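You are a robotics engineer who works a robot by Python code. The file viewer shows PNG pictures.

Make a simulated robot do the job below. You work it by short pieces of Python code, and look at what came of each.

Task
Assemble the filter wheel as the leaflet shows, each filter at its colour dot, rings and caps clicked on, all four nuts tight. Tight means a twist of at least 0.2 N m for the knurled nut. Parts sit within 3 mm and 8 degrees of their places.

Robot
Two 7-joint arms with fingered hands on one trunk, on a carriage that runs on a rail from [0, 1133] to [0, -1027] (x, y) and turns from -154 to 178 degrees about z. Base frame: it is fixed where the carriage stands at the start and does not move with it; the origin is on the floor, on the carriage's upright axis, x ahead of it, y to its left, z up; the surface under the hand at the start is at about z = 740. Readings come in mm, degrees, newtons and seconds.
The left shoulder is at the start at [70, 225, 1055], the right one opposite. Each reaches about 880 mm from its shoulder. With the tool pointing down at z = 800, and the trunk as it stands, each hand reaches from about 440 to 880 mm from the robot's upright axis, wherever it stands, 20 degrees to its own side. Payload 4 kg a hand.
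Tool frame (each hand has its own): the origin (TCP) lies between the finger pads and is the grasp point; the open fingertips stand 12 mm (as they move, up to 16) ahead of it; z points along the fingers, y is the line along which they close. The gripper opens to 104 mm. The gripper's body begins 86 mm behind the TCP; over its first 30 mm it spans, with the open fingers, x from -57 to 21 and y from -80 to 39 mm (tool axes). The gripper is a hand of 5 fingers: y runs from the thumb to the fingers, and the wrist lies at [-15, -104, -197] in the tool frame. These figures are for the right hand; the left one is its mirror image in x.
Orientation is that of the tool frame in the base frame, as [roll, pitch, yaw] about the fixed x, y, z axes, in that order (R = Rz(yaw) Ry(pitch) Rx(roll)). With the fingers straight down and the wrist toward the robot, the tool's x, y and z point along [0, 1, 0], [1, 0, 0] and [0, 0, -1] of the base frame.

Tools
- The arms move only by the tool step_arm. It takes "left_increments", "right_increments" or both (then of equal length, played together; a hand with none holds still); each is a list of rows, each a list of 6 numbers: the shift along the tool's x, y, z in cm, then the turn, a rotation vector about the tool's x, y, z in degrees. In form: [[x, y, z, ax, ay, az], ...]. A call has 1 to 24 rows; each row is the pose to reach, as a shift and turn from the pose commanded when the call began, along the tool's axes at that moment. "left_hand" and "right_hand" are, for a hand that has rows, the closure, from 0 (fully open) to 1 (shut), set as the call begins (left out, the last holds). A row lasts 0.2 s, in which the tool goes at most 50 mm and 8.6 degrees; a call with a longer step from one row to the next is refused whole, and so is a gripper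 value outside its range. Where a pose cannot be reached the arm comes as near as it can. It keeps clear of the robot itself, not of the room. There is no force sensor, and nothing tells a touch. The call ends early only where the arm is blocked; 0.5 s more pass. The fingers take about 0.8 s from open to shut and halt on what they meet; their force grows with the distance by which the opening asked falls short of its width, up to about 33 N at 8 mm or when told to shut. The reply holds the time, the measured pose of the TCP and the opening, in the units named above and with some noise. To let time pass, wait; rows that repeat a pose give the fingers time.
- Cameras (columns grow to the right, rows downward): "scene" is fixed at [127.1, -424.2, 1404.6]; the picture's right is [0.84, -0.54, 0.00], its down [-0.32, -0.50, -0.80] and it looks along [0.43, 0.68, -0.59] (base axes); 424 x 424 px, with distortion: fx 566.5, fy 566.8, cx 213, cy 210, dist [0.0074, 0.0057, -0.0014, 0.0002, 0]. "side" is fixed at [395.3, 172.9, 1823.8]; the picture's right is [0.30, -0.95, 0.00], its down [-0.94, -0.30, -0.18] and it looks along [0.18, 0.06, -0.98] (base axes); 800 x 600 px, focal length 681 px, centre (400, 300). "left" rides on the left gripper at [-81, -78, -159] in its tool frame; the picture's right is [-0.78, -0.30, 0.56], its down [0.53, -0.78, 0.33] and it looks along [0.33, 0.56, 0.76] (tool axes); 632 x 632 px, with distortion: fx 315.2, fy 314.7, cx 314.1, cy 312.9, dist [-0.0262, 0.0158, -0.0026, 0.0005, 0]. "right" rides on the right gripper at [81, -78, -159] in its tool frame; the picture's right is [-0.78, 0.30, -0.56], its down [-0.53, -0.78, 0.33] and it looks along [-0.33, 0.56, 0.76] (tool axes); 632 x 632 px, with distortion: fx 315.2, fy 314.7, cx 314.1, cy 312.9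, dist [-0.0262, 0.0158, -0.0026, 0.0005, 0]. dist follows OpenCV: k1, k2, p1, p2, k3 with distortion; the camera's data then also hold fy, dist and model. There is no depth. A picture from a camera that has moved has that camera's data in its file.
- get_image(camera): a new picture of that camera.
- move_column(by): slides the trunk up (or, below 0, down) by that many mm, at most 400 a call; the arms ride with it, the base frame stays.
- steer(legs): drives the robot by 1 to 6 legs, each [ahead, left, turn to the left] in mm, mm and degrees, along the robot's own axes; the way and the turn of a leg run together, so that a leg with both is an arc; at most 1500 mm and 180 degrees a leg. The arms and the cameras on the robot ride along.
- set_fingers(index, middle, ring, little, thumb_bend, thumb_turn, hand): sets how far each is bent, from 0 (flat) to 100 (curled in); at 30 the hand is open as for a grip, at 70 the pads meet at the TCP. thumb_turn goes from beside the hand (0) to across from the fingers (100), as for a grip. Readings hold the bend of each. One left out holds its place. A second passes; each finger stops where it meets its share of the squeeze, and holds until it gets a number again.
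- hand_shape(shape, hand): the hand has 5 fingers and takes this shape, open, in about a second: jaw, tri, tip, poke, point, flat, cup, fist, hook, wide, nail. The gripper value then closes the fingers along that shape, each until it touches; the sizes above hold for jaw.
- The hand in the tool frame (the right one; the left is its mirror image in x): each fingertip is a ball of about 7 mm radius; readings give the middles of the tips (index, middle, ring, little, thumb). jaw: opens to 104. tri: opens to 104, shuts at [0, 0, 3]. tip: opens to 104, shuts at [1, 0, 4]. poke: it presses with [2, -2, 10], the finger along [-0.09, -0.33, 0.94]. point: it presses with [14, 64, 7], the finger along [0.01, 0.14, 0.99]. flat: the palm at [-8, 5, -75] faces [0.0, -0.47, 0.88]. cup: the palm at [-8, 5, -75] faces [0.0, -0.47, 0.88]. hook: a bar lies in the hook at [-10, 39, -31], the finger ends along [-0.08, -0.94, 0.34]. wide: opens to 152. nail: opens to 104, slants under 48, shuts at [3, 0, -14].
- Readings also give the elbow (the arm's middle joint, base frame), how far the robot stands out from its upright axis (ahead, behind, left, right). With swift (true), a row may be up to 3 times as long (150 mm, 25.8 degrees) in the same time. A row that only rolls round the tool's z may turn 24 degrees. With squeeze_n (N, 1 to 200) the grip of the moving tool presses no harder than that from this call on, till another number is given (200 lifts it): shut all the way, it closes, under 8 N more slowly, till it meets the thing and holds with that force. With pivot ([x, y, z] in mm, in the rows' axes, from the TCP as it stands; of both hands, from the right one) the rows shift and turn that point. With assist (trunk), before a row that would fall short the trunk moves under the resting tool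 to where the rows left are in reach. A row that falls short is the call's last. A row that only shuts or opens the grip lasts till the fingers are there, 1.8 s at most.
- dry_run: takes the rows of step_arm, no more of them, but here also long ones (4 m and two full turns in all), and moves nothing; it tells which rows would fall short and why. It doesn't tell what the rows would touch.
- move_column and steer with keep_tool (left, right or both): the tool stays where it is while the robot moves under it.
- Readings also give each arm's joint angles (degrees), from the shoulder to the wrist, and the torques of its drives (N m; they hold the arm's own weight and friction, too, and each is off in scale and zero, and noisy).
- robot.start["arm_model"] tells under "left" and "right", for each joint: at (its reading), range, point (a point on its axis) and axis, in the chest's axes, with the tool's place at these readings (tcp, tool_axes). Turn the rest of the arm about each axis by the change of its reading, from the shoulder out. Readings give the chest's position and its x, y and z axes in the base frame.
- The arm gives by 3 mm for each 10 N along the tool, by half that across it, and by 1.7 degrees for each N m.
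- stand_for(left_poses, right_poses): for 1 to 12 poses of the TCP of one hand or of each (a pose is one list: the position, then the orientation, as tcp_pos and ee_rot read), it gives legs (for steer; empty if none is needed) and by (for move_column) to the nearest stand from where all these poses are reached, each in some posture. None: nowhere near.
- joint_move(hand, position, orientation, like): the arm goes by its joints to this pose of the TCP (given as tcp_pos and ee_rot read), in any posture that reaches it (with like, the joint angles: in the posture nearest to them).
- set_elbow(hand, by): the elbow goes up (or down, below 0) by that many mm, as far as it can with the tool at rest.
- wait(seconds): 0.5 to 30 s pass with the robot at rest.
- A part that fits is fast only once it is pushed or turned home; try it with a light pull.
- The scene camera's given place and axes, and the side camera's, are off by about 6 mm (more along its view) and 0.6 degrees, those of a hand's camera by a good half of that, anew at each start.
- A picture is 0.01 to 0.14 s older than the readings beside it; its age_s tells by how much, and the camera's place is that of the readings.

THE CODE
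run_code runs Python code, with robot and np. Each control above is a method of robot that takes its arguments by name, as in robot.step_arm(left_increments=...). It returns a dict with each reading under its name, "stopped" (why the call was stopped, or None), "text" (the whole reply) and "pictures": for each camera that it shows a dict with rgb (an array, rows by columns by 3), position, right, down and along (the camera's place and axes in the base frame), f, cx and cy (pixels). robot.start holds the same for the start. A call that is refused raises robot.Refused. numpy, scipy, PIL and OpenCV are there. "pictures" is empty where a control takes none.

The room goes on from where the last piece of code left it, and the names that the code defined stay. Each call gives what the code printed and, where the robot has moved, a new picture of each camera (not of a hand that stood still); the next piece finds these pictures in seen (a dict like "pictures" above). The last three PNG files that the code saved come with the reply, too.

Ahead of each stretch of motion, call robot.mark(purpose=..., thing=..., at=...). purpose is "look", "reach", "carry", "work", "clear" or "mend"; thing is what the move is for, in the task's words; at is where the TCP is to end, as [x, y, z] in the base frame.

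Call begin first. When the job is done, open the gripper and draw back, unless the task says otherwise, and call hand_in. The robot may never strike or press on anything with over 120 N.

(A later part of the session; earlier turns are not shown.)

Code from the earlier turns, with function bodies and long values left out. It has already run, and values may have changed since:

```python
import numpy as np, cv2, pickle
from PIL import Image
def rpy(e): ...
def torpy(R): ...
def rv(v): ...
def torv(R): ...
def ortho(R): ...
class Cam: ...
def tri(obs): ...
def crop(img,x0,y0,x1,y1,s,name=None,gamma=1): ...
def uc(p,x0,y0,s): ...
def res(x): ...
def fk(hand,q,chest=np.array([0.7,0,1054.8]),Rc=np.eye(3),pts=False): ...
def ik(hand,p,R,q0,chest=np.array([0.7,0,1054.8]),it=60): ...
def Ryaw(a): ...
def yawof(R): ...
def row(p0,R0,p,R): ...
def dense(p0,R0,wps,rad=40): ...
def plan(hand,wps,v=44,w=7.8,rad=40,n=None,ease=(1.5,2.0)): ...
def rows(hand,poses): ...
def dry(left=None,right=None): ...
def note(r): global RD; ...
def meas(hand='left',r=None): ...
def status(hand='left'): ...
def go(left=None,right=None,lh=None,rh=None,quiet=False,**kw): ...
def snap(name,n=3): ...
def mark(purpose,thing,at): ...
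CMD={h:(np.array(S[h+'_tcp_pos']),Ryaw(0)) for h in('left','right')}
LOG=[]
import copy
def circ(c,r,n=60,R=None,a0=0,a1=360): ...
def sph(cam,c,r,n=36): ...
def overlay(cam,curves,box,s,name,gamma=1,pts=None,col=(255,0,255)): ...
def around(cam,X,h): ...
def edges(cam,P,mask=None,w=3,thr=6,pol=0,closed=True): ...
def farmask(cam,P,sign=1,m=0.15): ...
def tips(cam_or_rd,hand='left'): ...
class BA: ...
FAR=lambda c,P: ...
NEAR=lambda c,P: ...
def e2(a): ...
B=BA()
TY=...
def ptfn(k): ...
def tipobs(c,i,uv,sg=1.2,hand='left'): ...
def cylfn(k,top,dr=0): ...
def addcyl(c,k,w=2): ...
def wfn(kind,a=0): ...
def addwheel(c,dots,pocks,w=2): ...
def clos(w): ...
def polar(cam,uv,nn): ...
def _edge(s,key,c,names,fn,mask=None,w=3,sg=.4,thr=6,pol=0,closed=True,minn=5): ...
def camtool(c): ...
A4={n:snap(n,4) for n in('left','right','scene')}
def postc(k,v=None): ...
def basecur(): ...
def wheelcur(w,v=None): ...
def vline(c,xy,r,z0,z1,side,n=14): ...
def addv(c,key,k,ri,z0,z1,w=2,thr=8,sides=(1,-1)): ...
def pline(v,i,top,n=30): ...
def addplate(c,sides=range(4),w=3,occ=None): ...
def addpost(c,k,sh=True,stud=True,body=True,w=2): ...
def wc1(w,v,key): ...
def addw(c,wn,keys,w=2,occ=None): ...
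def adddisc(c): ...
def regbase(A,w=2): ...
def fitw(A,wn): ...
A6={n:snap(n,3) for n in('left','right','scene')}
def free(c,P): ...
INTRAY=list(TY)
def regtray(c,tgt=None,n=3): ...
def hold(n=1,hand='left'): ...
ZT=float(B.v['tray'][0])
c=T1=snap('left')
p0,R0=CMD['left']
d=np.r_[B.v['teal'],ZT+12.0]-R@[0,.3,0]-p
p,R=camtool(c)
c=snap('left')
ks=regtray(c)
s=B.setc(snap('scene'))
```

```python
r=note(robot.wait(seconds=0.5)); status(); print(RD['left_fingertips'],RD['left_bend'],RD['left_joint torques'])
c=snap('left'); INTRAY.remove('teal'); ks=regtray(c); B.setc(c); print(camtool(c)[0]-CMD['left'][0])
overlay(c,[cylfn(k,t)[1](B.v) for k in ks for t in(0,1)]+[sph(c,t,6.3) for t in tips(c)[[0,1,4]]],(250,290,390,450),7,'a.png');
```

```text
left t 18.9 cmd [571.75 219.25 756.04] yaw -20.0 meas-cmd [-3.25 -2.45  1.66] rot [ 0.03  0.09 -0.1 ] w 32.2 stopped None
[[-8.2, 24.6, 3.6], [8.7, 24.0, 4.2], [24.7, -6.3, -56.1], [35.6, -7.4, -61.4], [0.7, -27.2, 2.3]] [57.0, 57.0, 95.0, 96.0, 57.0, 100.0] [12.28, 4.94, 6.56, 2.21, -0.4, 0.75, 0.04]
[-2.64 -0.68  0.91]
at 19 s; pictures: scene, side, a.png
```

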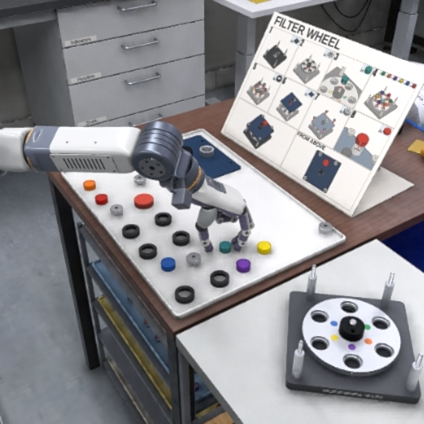

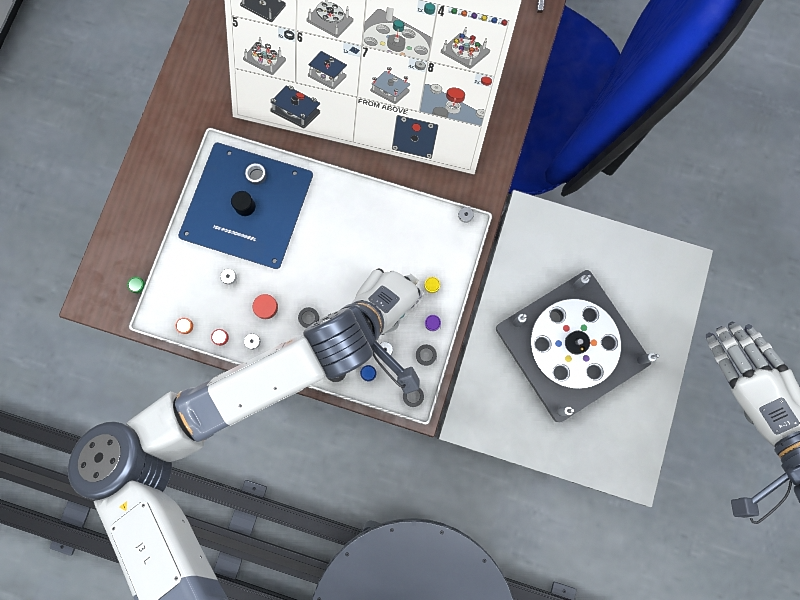

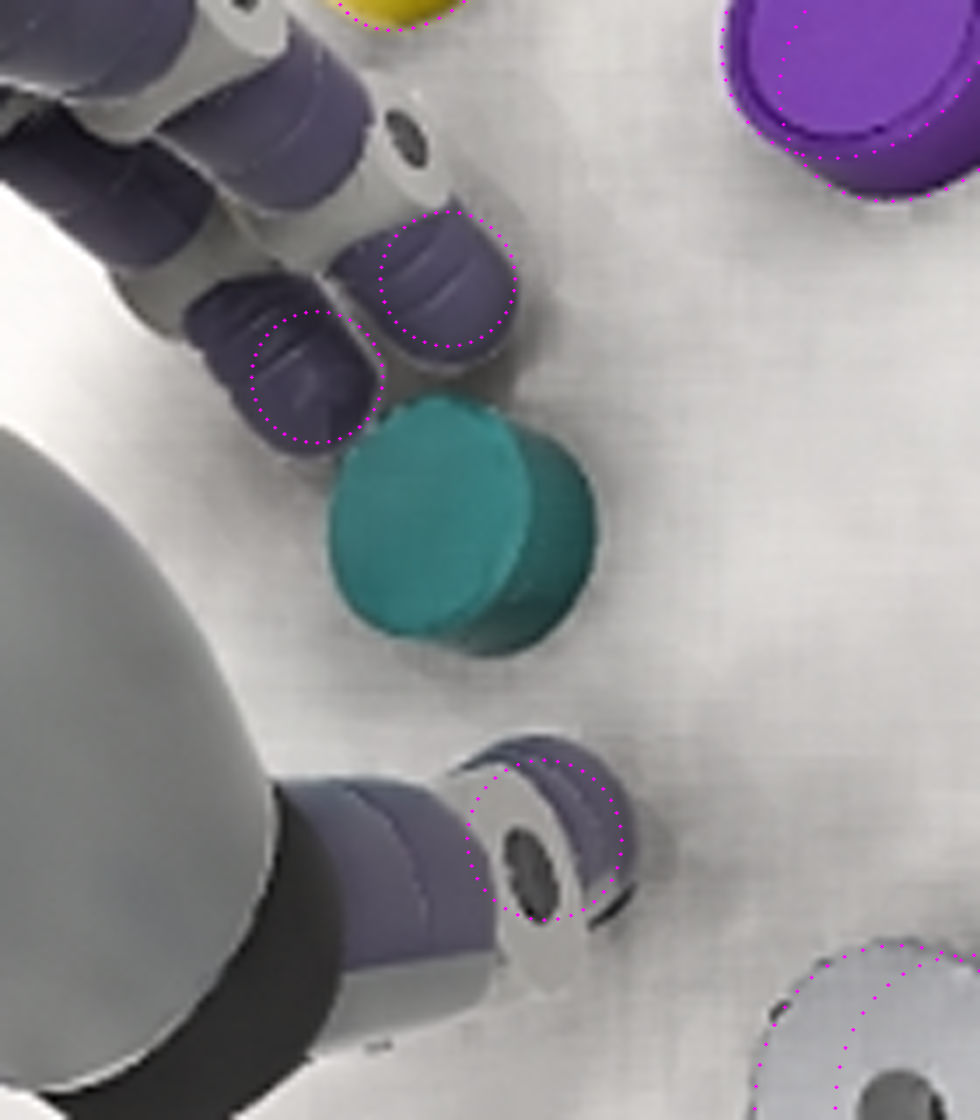

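```python
def tipsc(cl):
    p,R=camtool(cl); return np.array(cl.rd['left_fingertips'])@R.T+p
for A,nm in((A4,'a.png'),(A6,'b.png')):
    c=B.setc(A['right']); T=tipsc(A['left']); print(T[[0,1,4]])
    overlay(c,[sph(c,t,7) for t in T[[0,1,4]]],around(c,T[[0,1,4]].mean(0),55),9,nm,gamma=.6);
```

```text
[[626.15 -68.2  829.03]
 [623.   -50.06 828.32]
 [582.25 -66.49 829.43]]
[[625.88 -67.86 781.7 ]
 [623.23 -51.67 779.41]
 [581.87 -66.46 782.35]]
at 19 s; pictures: a.png, b.png
```

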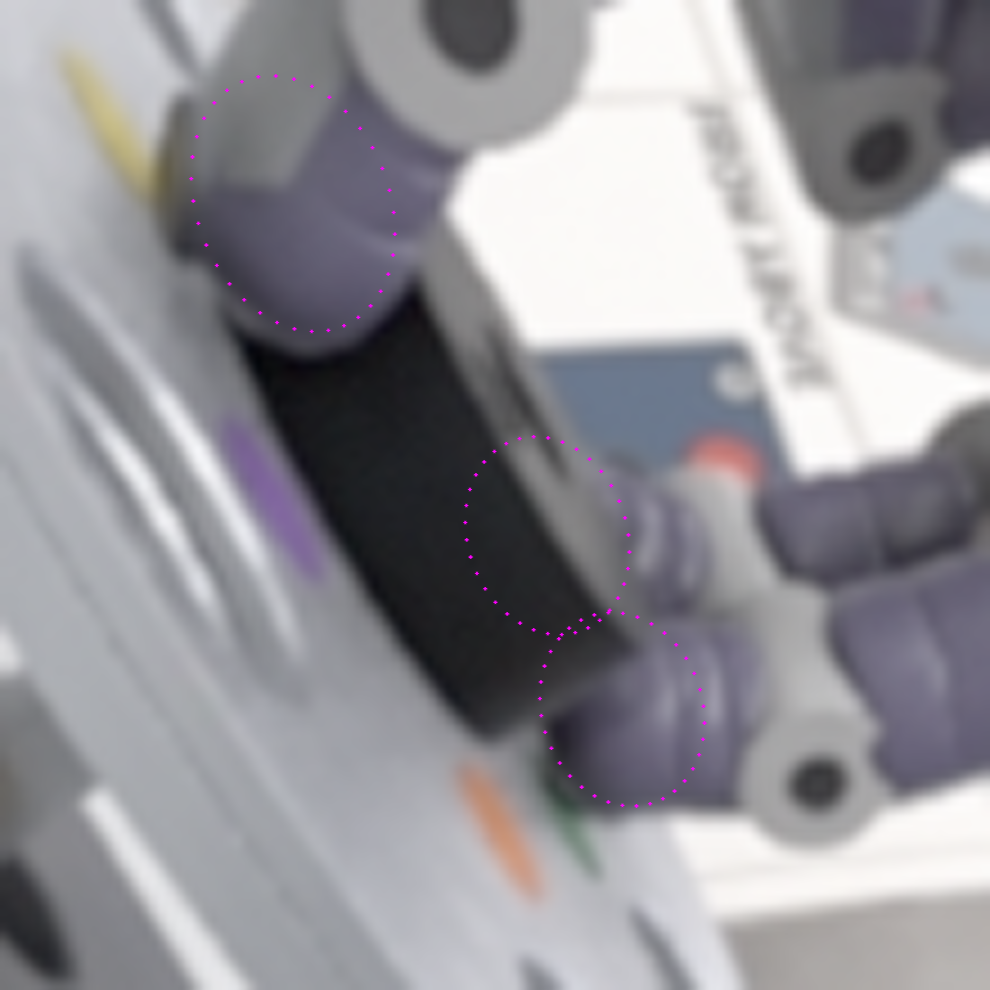

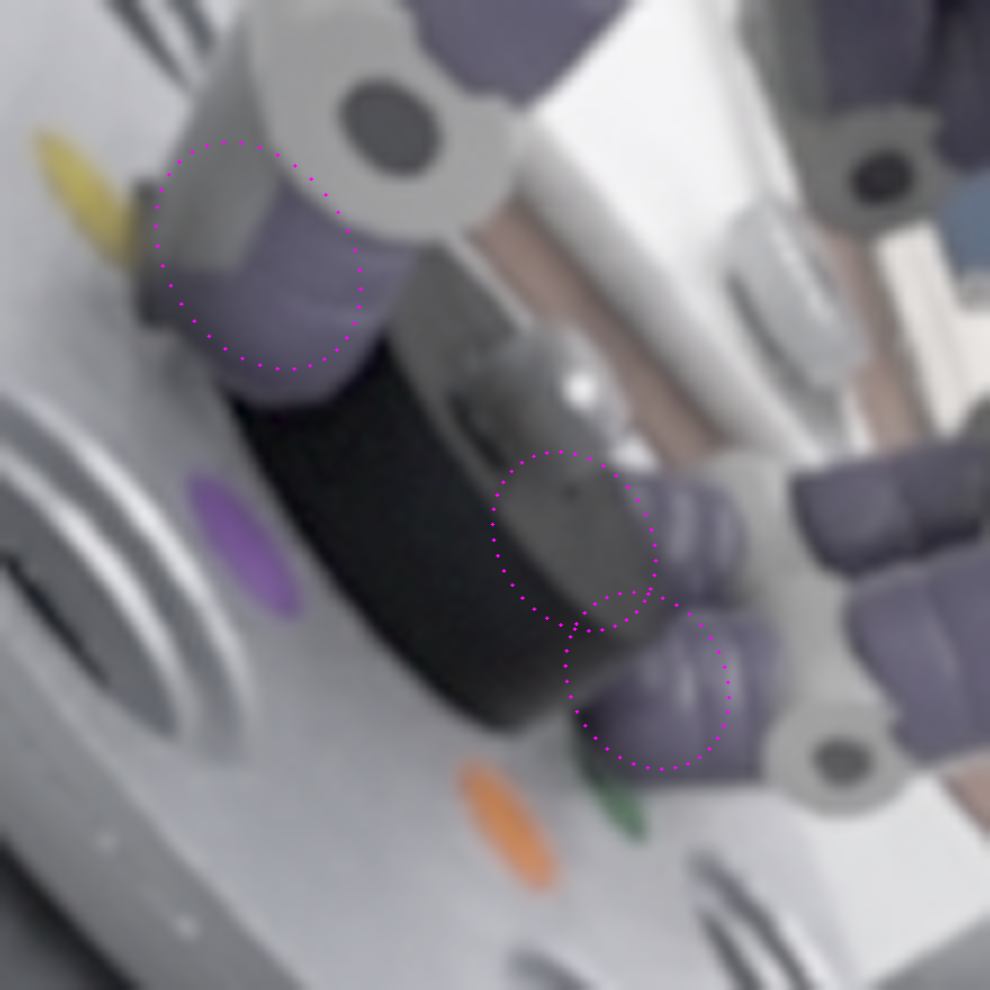

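```python
def refit(c,k,guess):
    k2=k+"'"; TY[k2]=TY[k]; B.par(k2,guess,30)
    for it in range(4):
        w=5 if it<2 else 2
        B.edge(k2+'top',c,*cylfn(k2,1),mask=FAR,w=w,thr=8); B.edge(k2+'bot',c,*cylfn(k2,0),mask=NEAR,w=w,thr=8)
        B.solve(3,free=[k2],keys=lambda q:q[0]==c.id)
    return k2
B.setc(c); k2=refit(c,'teal',c.atz(uc((428,516),250,290,7),ZT+11.4)[:2]); print(B.v[k2],B.v['teal'])
p,R=camtool(c); print('in tool',R.T@(np.r_[B.v[k2],ZT]-p))
p0,R0=CMD['left']; d=np.r_[B.v[k2],p[2]]-R@[0,.3,0]-p; print(d)
mark('reach','teal cap',p+d)
r=go([(p0+d,R0)]*4,lh=1,squeeze_n=15); print(RD['left_fingertips'])
c=T3=snap('left'); ks=regtray(c); B.setc(c); p,R=camtool(c); print(p-CMD['left'][0],p[2]-ZT)
overlay(c,[cylfn(k,t)[1](B.v) for k in ks+[k2] for t in(0,1)]+[sph(c,t,7) for t in tipsc(c)[[0,1,4]]],(250,290,390,450),7,'a.png');
```

```text
[ 811.57 -255.79] [567.12 217.87]
in tool [-68.66  77.81 163.68]
[177.79  29.25  -0.13]
Traceback (most recent call last):
  File "code30", line 13, in <module>
    r=go([(p0+d,R0)]*4,lh=1,squeeze_n=15); print(RD['left_fingertips'])
Refused: row 1 steps farther than a row can; nothing moved
at 19 s; pictures: scene, side
```

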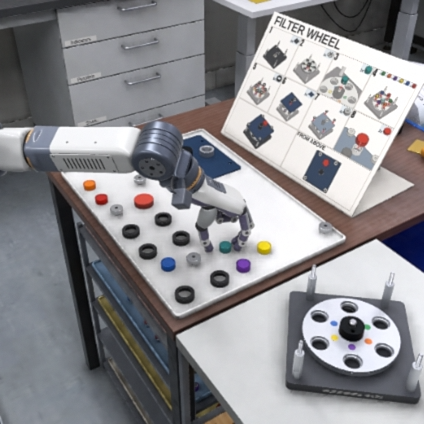

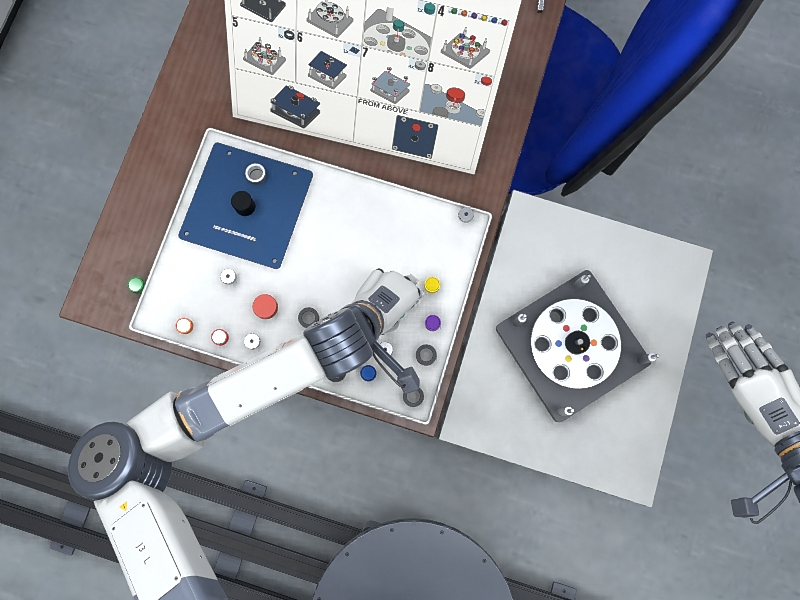

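```python
for q in [q for q in B.F if "teal'" in q[1]]: B.F.pop(q)
c=snap('left'); ks=regtray(c); B.setc(c); k2=refit(c,'teal',c.atz(uc((428,516),250,290,7),ZT+11.4)[:2]); print(B.v[k2],B.v['teal'])
p,R=camtool(c); print('in tool',R.T@(np.r_[B.v[k2],ZT]-p))
p0,R0=CMD['left']; d=np.r_[B.v[k2],p[2]]-R@[0,.3,0]-p; print(d); assert np.abs(d).max()<7
mark('reach','teal cap',p+d)
r=go([(p0+d,R0)]*4,lh=1,squeeze_n=15); print(RD['left_fingertips'])
c=T3=snap('left'); ks=regtray(c); B.setc(c); p,R=camtool(c); print(p-CMD['left'][0],p[2]-ZT)
overlay(c,[cylfn(k,t)[1](B.v) for k in ks+[k2] for t in(0,1)]+[sph(c,t,7) for t in tipsc(c)[[0,1,4]]],(250,290,390,450),7,'a.png');
```

```text
[572.31 216.68] [567.12 217.87]
in tool [-0.66  3.65 12.62]
[ 2.92 -1.79 -0.  ]
left t 20.3 cmd [574.67 217.47 756.04] yaw -20.0 meas-cmd [-2.57  0.53  1.46] rot [ 0.03  0.09 -0.1 ] w 12.3 stopped None
[[-10.0, 14.1, 4.5], [9.1, 11.7, 4.6], [24.5, -6.2, -58.6], [36.4, -7.3, -65.0], [0.4, -15.4, 3.1]]
[-2.35  0.66  0.97] 12.673686160154375
at 20 s; pictures: scene, left, side, a.png
```

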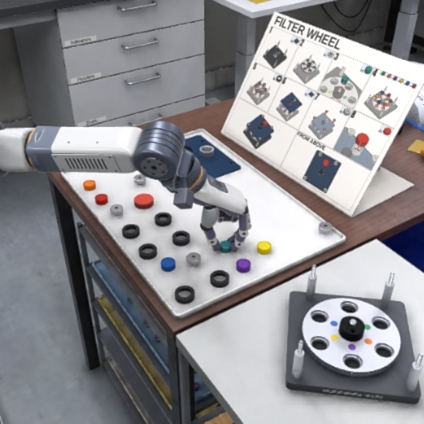

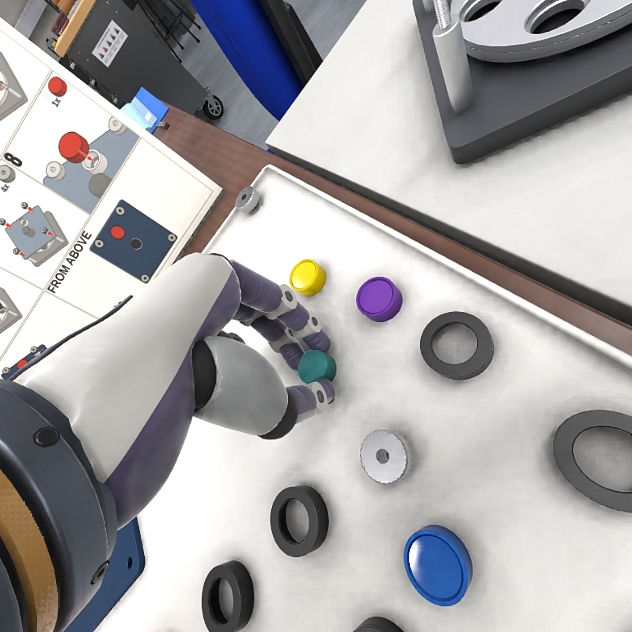

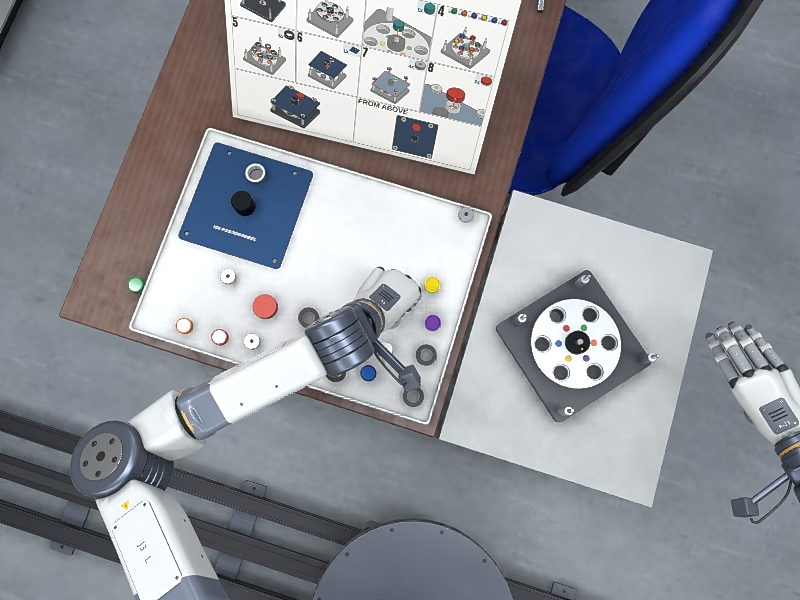

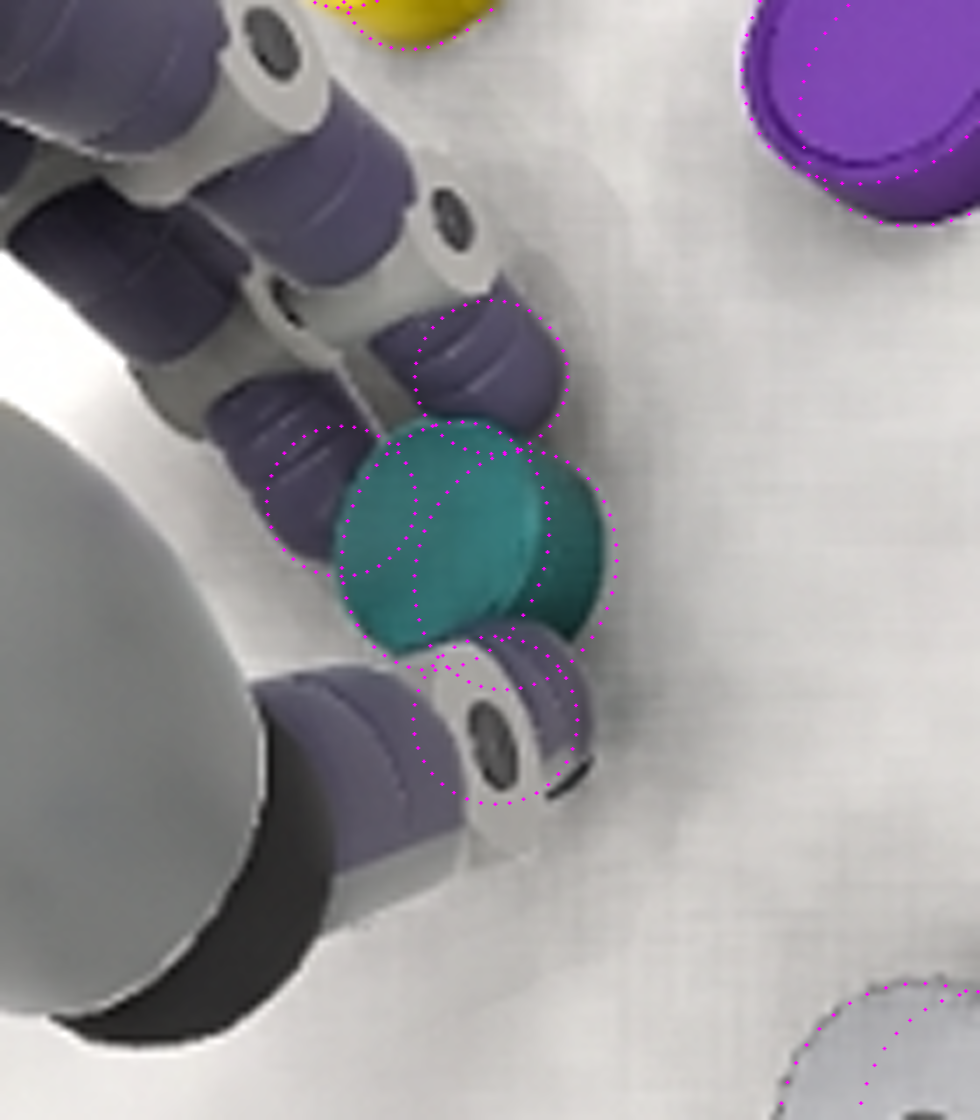

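```python
p0,R0=CMD['left']; AX=B.v['axle']; yaw=-20
tgt=np.r_[AX,813.5]-np.array([-2,-.5,.5])
pl_=plan('left',[(np.r_[p0[:2],825],Ryaw(yaw)),([585,110,860],Ryaw(yaw)),(np.r_[tgt[:2],862],Ryaw(yaw)),(tgt,Ryaw(yaw))],v=38,rad=[45,50,28],ease=(2,3))
print(len(pl_)); assert 'short' not in dry(pl_)
mark('carry','teal cap',tgt)
r=go(pl_); print(RD['left_fingertips'])
A7={n:snap(n,3) for n in('left','right','scene')}
WS=B.v['w6'].copy(); B.par('ws',WS,[1,1,1,2,.3,.3])
def regw(A,wk=('do','dp','pkdo','pkdp','pkdy','pkdg','rim','rimb'),rk=('pkdp','pkdo','pkdy','rimb'),wn='ws'):
    ids=[c.id for c in A.values()]
    for it in range(3):
        w=4 if it==0 else 2
        if 'right' in A:
            addplate(A['right'],[2,3],w); addpost(A['right'],'p3',sh=False,w=w)
            for k in rk: B.edge(wn+k,A['right'],[wn,'whg','pock','wth'],lambda v,k=k:wc1(v[wn],v,k),mask={'rim':FAR,'rimb':NEAR}.get(k),w=w,thr=9)
        if 'left' in A:
            c=A['left']; addplate(c,[0,1,2,3],w,occ=free)
            for k in wk: B.edge(wn+k,c,[wn,'whg','pock','wth'],lambda v,k=k:wc1(v[wn],v,k),mask=lambda c,P,k=k:free(c,P)&({'rim':FAR,'rimb':NEAR}[k](c,P) if k[:3]=='rim' else True),w=w,thr=9)
        B.solve(3,free=['c%d'%i for i in ids],keys=lambda k:k[0] in ids)
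regw(A7); p,R=camtool(A7['left']); print(p,p-CMD['left'][0])
def hc(h,v,T,top,dr=0,n=48):
    return circ([0,0,v[T][1]*top],v[T][0]+dr,n)@rv([h[3],h[4],0]).T+h[:3]
def fith(A,hn,T,guess,w0=4,lm=None,rm=None,use=('left','right')):
    if guess is not None: B.par(hn,guess,[3,3,2,4,4])
    ids=[c.id for c in A.values()]
    for it in range(4):
        w=w0 if it<2 else 2
        for n in use:
            c=A[n]; m=lm if n=='left' else rm
            B.edge(hn+'t',c,[hn,T],lambda v:hc(v[hn],v,T,1),mask=(lambda c,P:m(c,P,1)) if m else None,w=w,thr=5)
            B.edge(hn+'b',c,[hn,T],lambda v:hc(v[hn],v,T,0),mask=lambda c,P:NEAR(c,P)&(m(c,P,0) if m else True),w=w,thr=5)
        B.solve(3,free=[hn],keys=lambda k:k[0] in ids and k[1].startswith(hn))
    return B.v[hn]
def showh(A,cur,X,hl=55,hr=60,gam=.7):
    ims=[]
    for n,h in(('left',hl),('right',hr)):
        c=B.setc(A[n]); u=np.clip(c.proj(X),h+1,630-h); a=overlay(c,cur,(u[0]-h,u[1]-h,u[0]+h,u[1]+h),7,None,gam); ims.append(cv2.resize(a,(770,770)))
    Image.fromarray(np.hstack(ims)).save('a.png')
h=fith(A7,'h7','tealT',np.r_[p+R@[0,0,12.7],0,0]); print(h,B.sd['h7'],AX)
showh(A7,[hc(h,B.v,'tealT',t) for t in(0,1)]+[circ(np.r_[AX,794],4,20),wc1(WS,B.v,'hubt'),wc1(WS,B.v,'dp')],h[:3])
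```

```text
13
left t 23.3 cmd [606.59 -62.83 813.  ] yaw -20.0 meas-cmd [-0.19  0.03 -1.7 ] rot [ 0.07  0.19 -0.1 ] w 13.0 stopped None
[[-9.0, 14.0, 4.0], [8.1, 12.1, 4.1], [24.2, -4.3, -64.3], [36.7, -5.7, -70.4], [-0.2, -15.4, 2.1]]
[605.75 -63.   812.01] [-0.84 -0.17 -0.99]
[605.1  -64.19 801.29   3.25   3.83] [0.14 0.13 0.1  0.5  0.52] [604.59 -63.33]
at 23 s; pictures: scene, left, side, a.png
```

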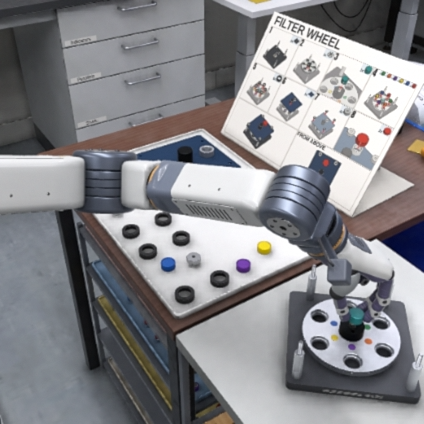

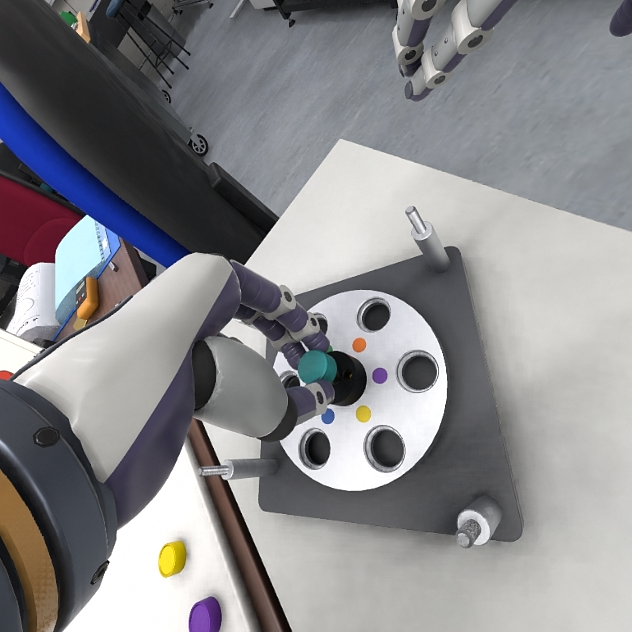

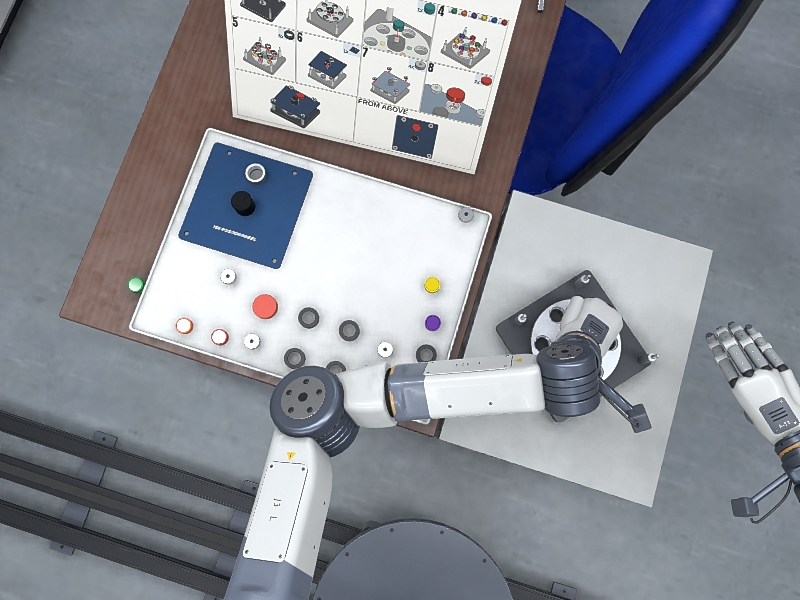

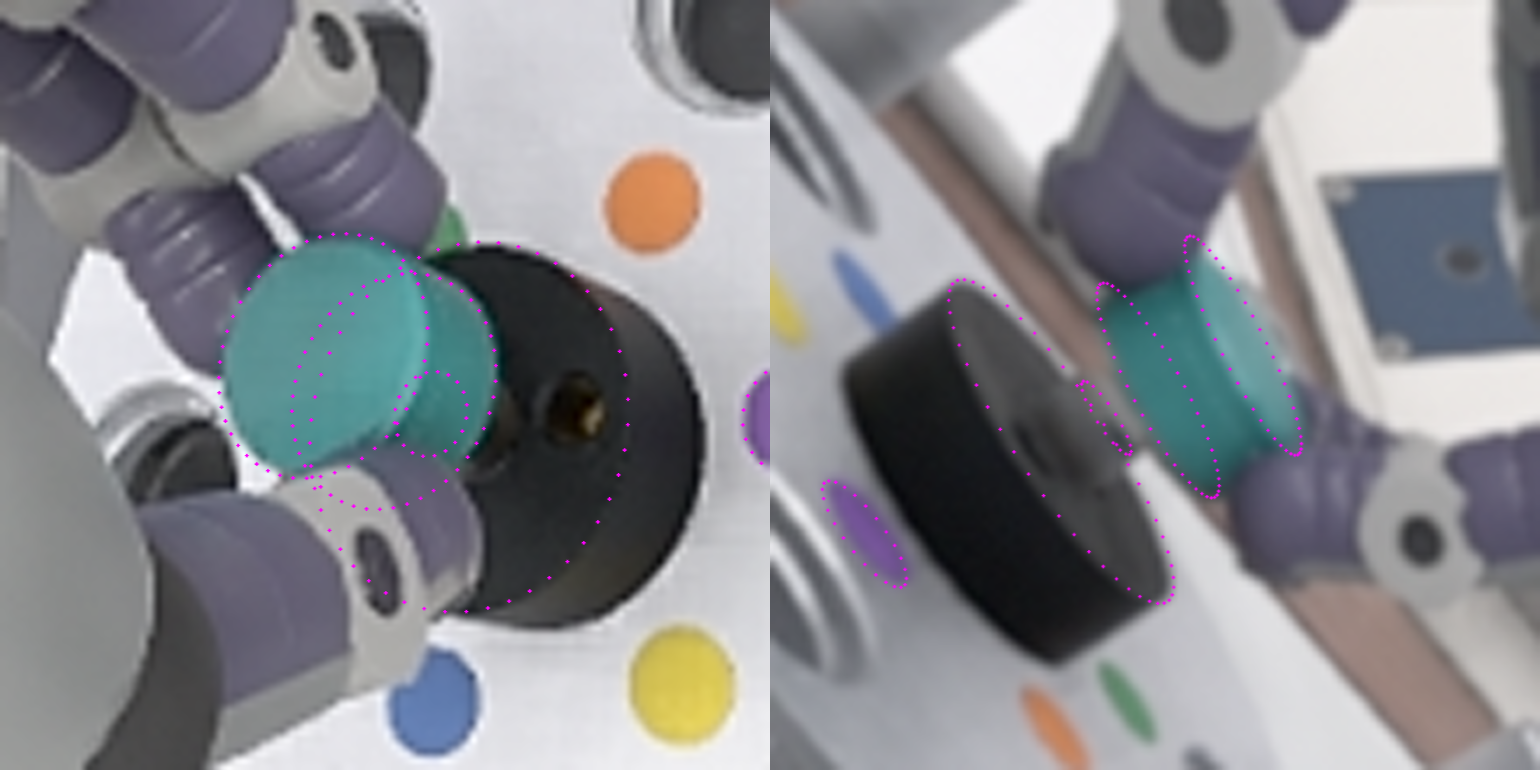

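```python
def chro(c,col):
    d=copy.copy(c); a=c.rgb.astype(float); a=a-a.mean(2,keepdims=True)
    u=np.array(col,float); u-=u.mean(); u/=np.linalg.norm(u)
    m=a@u; q=np.linalg.norm(a-m[...,None]*u,axis=2); m=np.clip(m-q,0,None)
    d.rgb=np.repeat((m*2)[...,None],3,2); d.__dict__.pop('sm',None); return d
def fithc(A,hn,T,col,guess=None,w0=4,use=('left','right'),rim=True,lm=None,rm=None):
    if guess is not None: B.par(hn,guess,[3,3,2,4,4])
    ids=[c.id for c in A.values()]
    for q in [q for q in B.F if q[0] in ids and q[1].startswith(hn)]: B.F.pop(q)
    CH={n:chro(A[n],col) for n in use}
    for it in range(4):
        w=w0 if it<2 else 2
        for n in use:
            c=CH[n]; m=(lm if n=='left' else rm) or (lambda c,P:np.ones(len(P),bool))
            B.edge(hn+'t',c,[hn,T],lambda v:hc(v[hn],v,T,1,-.15),mask=lambda c,P:FAR(c,P)&m(c,P),w=w,thr=3,pol=-1)
            B.edge(hn+'b',c,[hn,T],lambda v:hc(v[hn],v,T,0),mask=lambda c,P:NEAR(c,P)&m(c,P),w=w,thr=3,pol=-1)
            if rim: B.edge(hn+'n',A[n],[hn,T],lambda v:hc(v[hn],v,T,1,-.15),mask=lambda c,P:farmask(c,P,-1,.3)&m(c,P),w=2,thr=3,sg=.7)
        B.solve(3,free=[hn],keys=lambda k:k[0] in ids and k[1].startswith(hn))
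    return B.v[hn]
def nothumb(cl):
    T=tipsc(cl); p,R=camtool(cl); S_=[(T[4],8.3),(T[4]+R@[0,-3,-8],8.3),(T[4]+R@[0,-6,-16],9),(T[0],7.3),(T[0]+R@[0,3,-8],7.3),(T[1],7.3)]
    def m(c,P):
        d=P-c.p; L=np.linalg.norm(d,axis=1); d=d/L[:,None]; ok=np.ones(len(P),bool)
        for q,r in S_:
            t=d@(q-c.p); e=np.linalg.norm(c.p+d*t[:,None]-q,axis=1); ok&=~((e<r+.5)&(t-np.sqrt(np.maximum(r*r-e*e,0))<L+1))
        return ok
    return m
m=nothumb(A7['left'])
h=fithc(A7,'h7','tealT',(60,160,150),lm=m,rm=m); print(h,B.sd['h7'],AX); B.resid(lambda k:k[1].startswith('h7'))
showh(A7,[hc(h,B.v,'tealT',t) for t in(0,1)]+[circ(np.r_[AX,794],4,20)],h[:3],35,35)
```

```text
[605.18 -64.61 801.44   1.7    3.12] [0.21 0.16 0.11 0.66 0.87] [604.59 -63.33]
(27, 'h7t') 11 med 1.20 mean 1.20
(27, 'h7b') 13 med 0.61 mean 0.75
(27, 'h7n') 12 med 0.22 mean -0.22
(28, 'h7t') 11 med 0.68 mean 0.56
(28, 'h7b') 21 med 1.15 mean 1.46
(28, 'h7n') 13 med 0.54 mean -0.46
at 23 s; pictures: a.png
```

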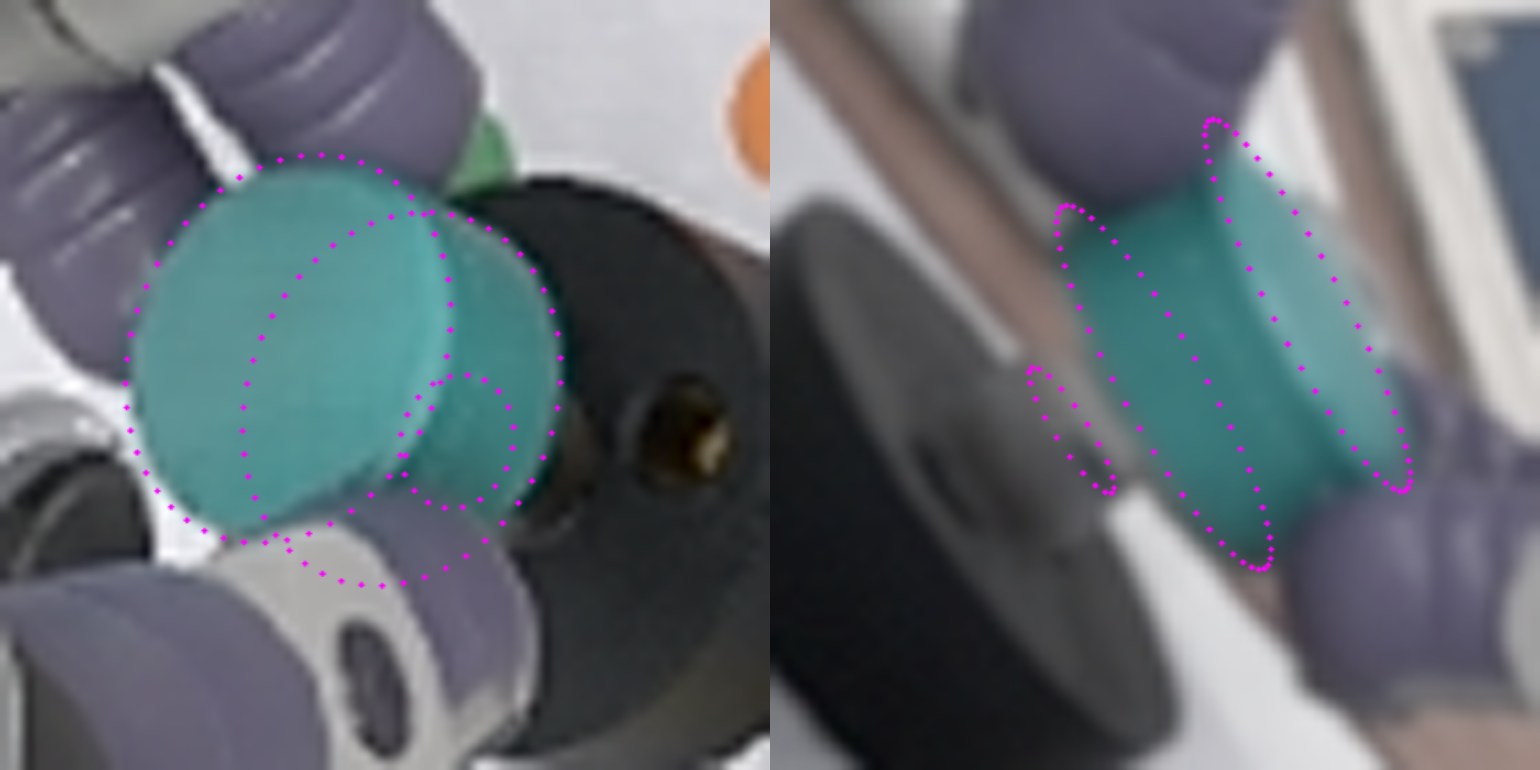

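```python
def retarget(hp,tilt,goal,dyaw=0):
    """commanded pose that puts the held point hp at goal, with the tilt taken out"""
    p0,R0=CMD['left']; Q=rv([0,0,dyaw])@rv([-tilt[0],-tilt[1],0]); return np.array(goal)+Q@(p0-np.array(hp)),Q@R0
hp=np.array([605.15,-64.4,801.4]); tl=(2.2,3.2); G=np.array([604.7,-63.35])
a=retarget(hp,tl,np.r_[G,797]); b=retarget(hp,tl,np.r_[G,787.5])
mark('carry','teal cap',b[0])
r=go([a]+[(a[0]+(b[0]-a[0])*t,a[1]) for t in(.25,.5,.75,1)])
A8={n:snap(n,3) for n in('left','right')}; regw(A8); p,R=camtool(A8['left']); print(p,p-CMD['left'][0])
m=nothumb(A8['left']); h=fithc(A8,'h8','tealT',(60,160,150),np.r_[G,p[2]-10.6,0,0],lm=m,rm=m); print(h)
showh(A8,[hc(h,B.v,'tealT',t) for t in(0,1)]+[wc1(WS,B.v,'hubt')],h[:3],40,40)
```

```text
left t 24.6 cmd [605.49 -61.33 799.09] yaw -20.0 meas-cmd [-0.09 -1.27  0.51] rot [ 0.15 -0.1   0.03] w 12.8 stopped None
[604.55 -61.53 800.7 ] [-0.94 -0.2   1.6 ]
[604.46 -63.45 789.78  -0.39  -0.28]
at 25 s; pictures: scene, left, side, a.png
```

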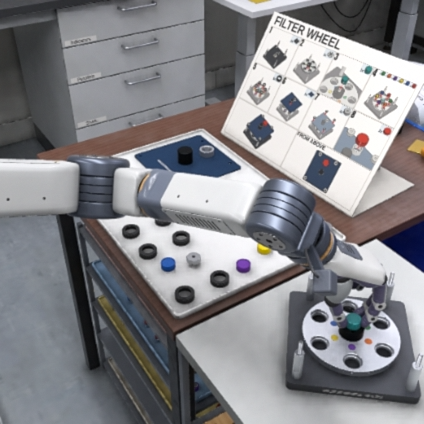

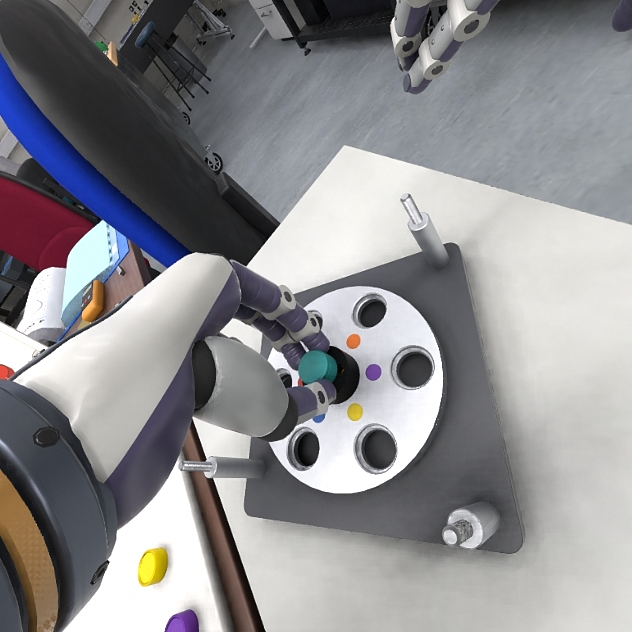

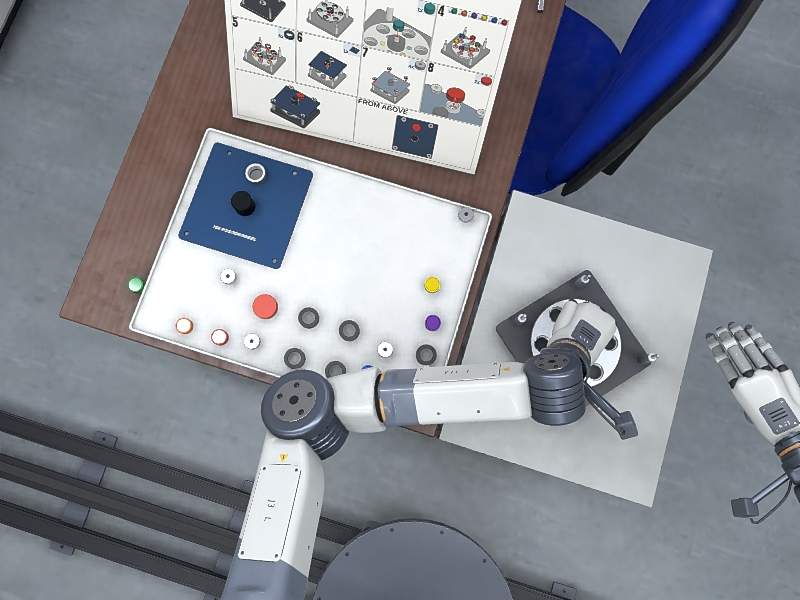

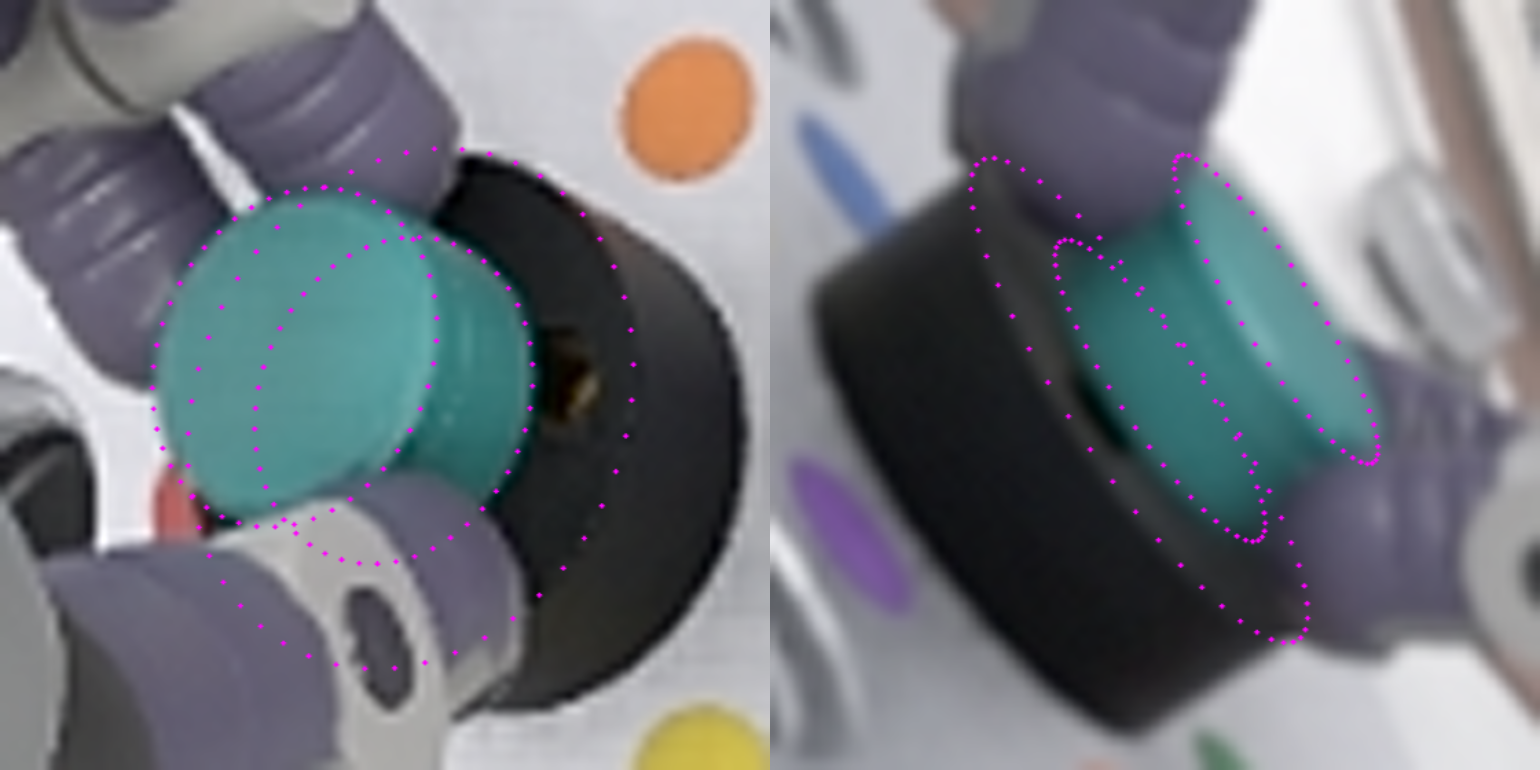

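```python
p0,R0=CMD['left']; ZC0=p0[2]
mark('work','teal cap',p0+[0,0,-5])
r=go([(p0+[0,0,-z],R0) for z in(1.7,3.4,5)]); print(RD['left_fingertips'])
A9={n:snap(n,3) for n in('left','right')}; regw(A9); p,R=camtool(A9['left']); print(p,p-CMD['left'][0])
m=nothumb(A9['left']); h=fithc(A9,'h9','tealT',(60,160,150),np.r_[G,789,0,0],lm=m,rm=m); print(h)
showh(A9,[hc(h,B.v,'tealT',t) for t in(0,1)]+[wc1(WS,B.v,'hubt')],h[:3],40,40)
```

```text
left t 25.6 cmd [605.49 -61.33 794.09] yaw -20.0 meas-cmd [-2.09 -0.77  5.91] rot [ 0.05 -0.38 -0.06] w 12.0 stopped None
[[-9.0, 14.0, 4.0], [9.0, 11.4, 4.2], [24.2, -4.3, -64.3], [36.7, -5.7, -70.4], [-0.4, -15.3, 1.9]]
[603.64 -62.33 799.51] [-1.84 -1.    5.42]
[603.67 -63.69 789.72  -0.12  -0.23]
at 26 s; pictures: scene, side, a.png
```

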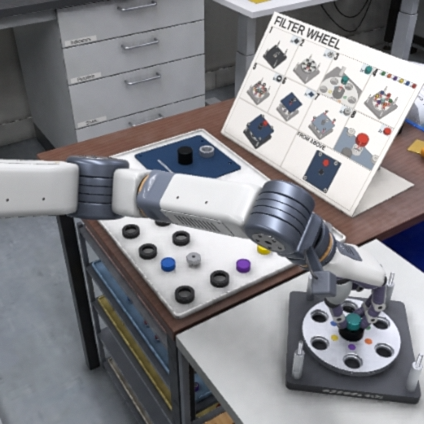

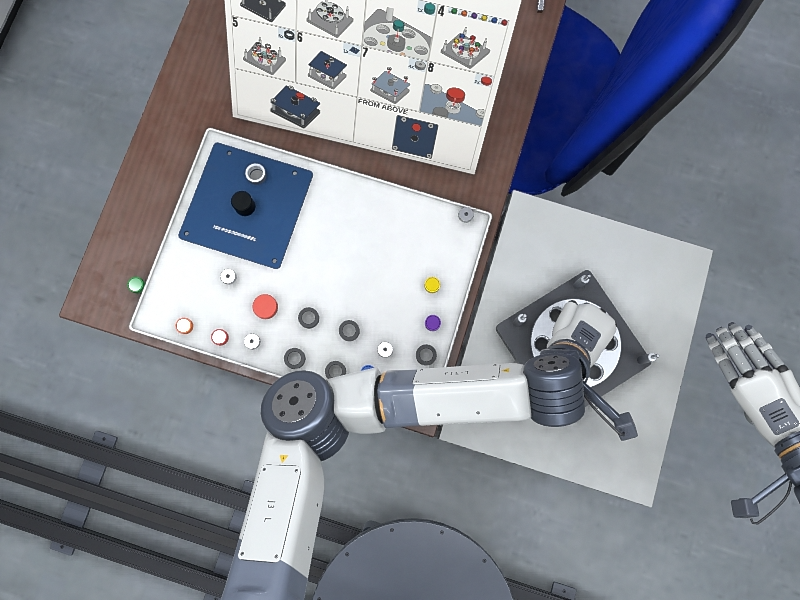

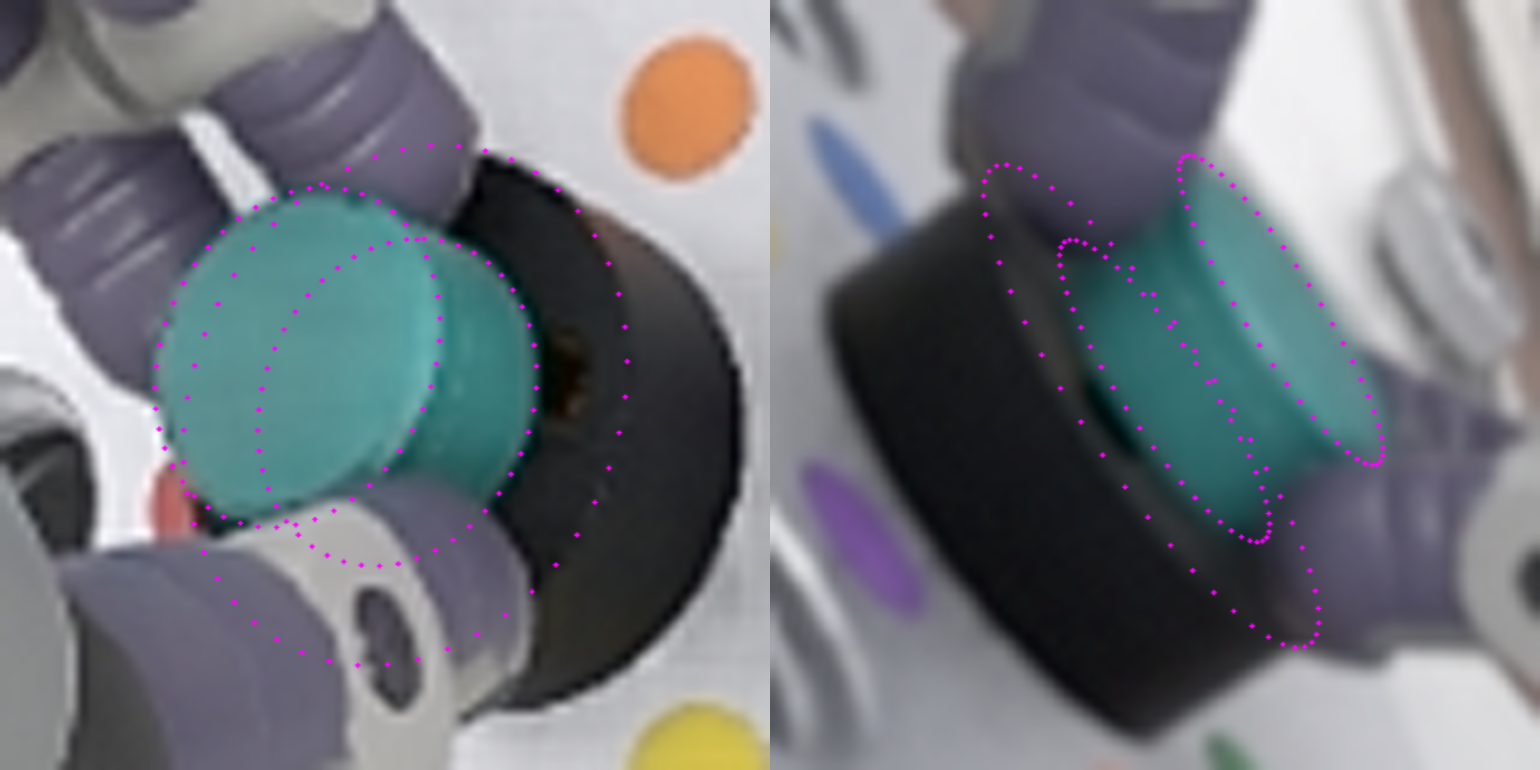

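```python
p0,R0=CMD['left']
mark('work','teal cap',[p0[0],p0[1],802.7])
r=go([(np.r_[p0[:2],z],R0) for z in(797.5,800.5,802.7)])
A10={n:snap(n,3) for n in('left','right')}; regw(A10); p,R=camtool(A10['left']); print(p,p-CMD['left'][0])
m=nothumb(A10['left']); h=fithc(A10,'hA','tealT',(60,160,150),np.r_[G,790.5,0,0],lm=m,rm=m); print(h)
showh(A10,[hc(h,B.v,'tealT',t) for t in(0,1)]+[wc1(WS,B.v,'hubt')],h[:3],40,40)
```

```text
left t 26.7 cmd [605.49 -61.33 802.7 ] yaw -20.0 meas-cmd [-1.29 -0.37 -0.1 ] rot [0.31 0.06 0.03] w 11.8 stopped None
[604.6  -62.15 801.95] [-0.89 -0.81 -0.75]
[604.77 -63.64 791.31   0.7   -2.04]
at 27 s; pictures: scene, side, a.png
```

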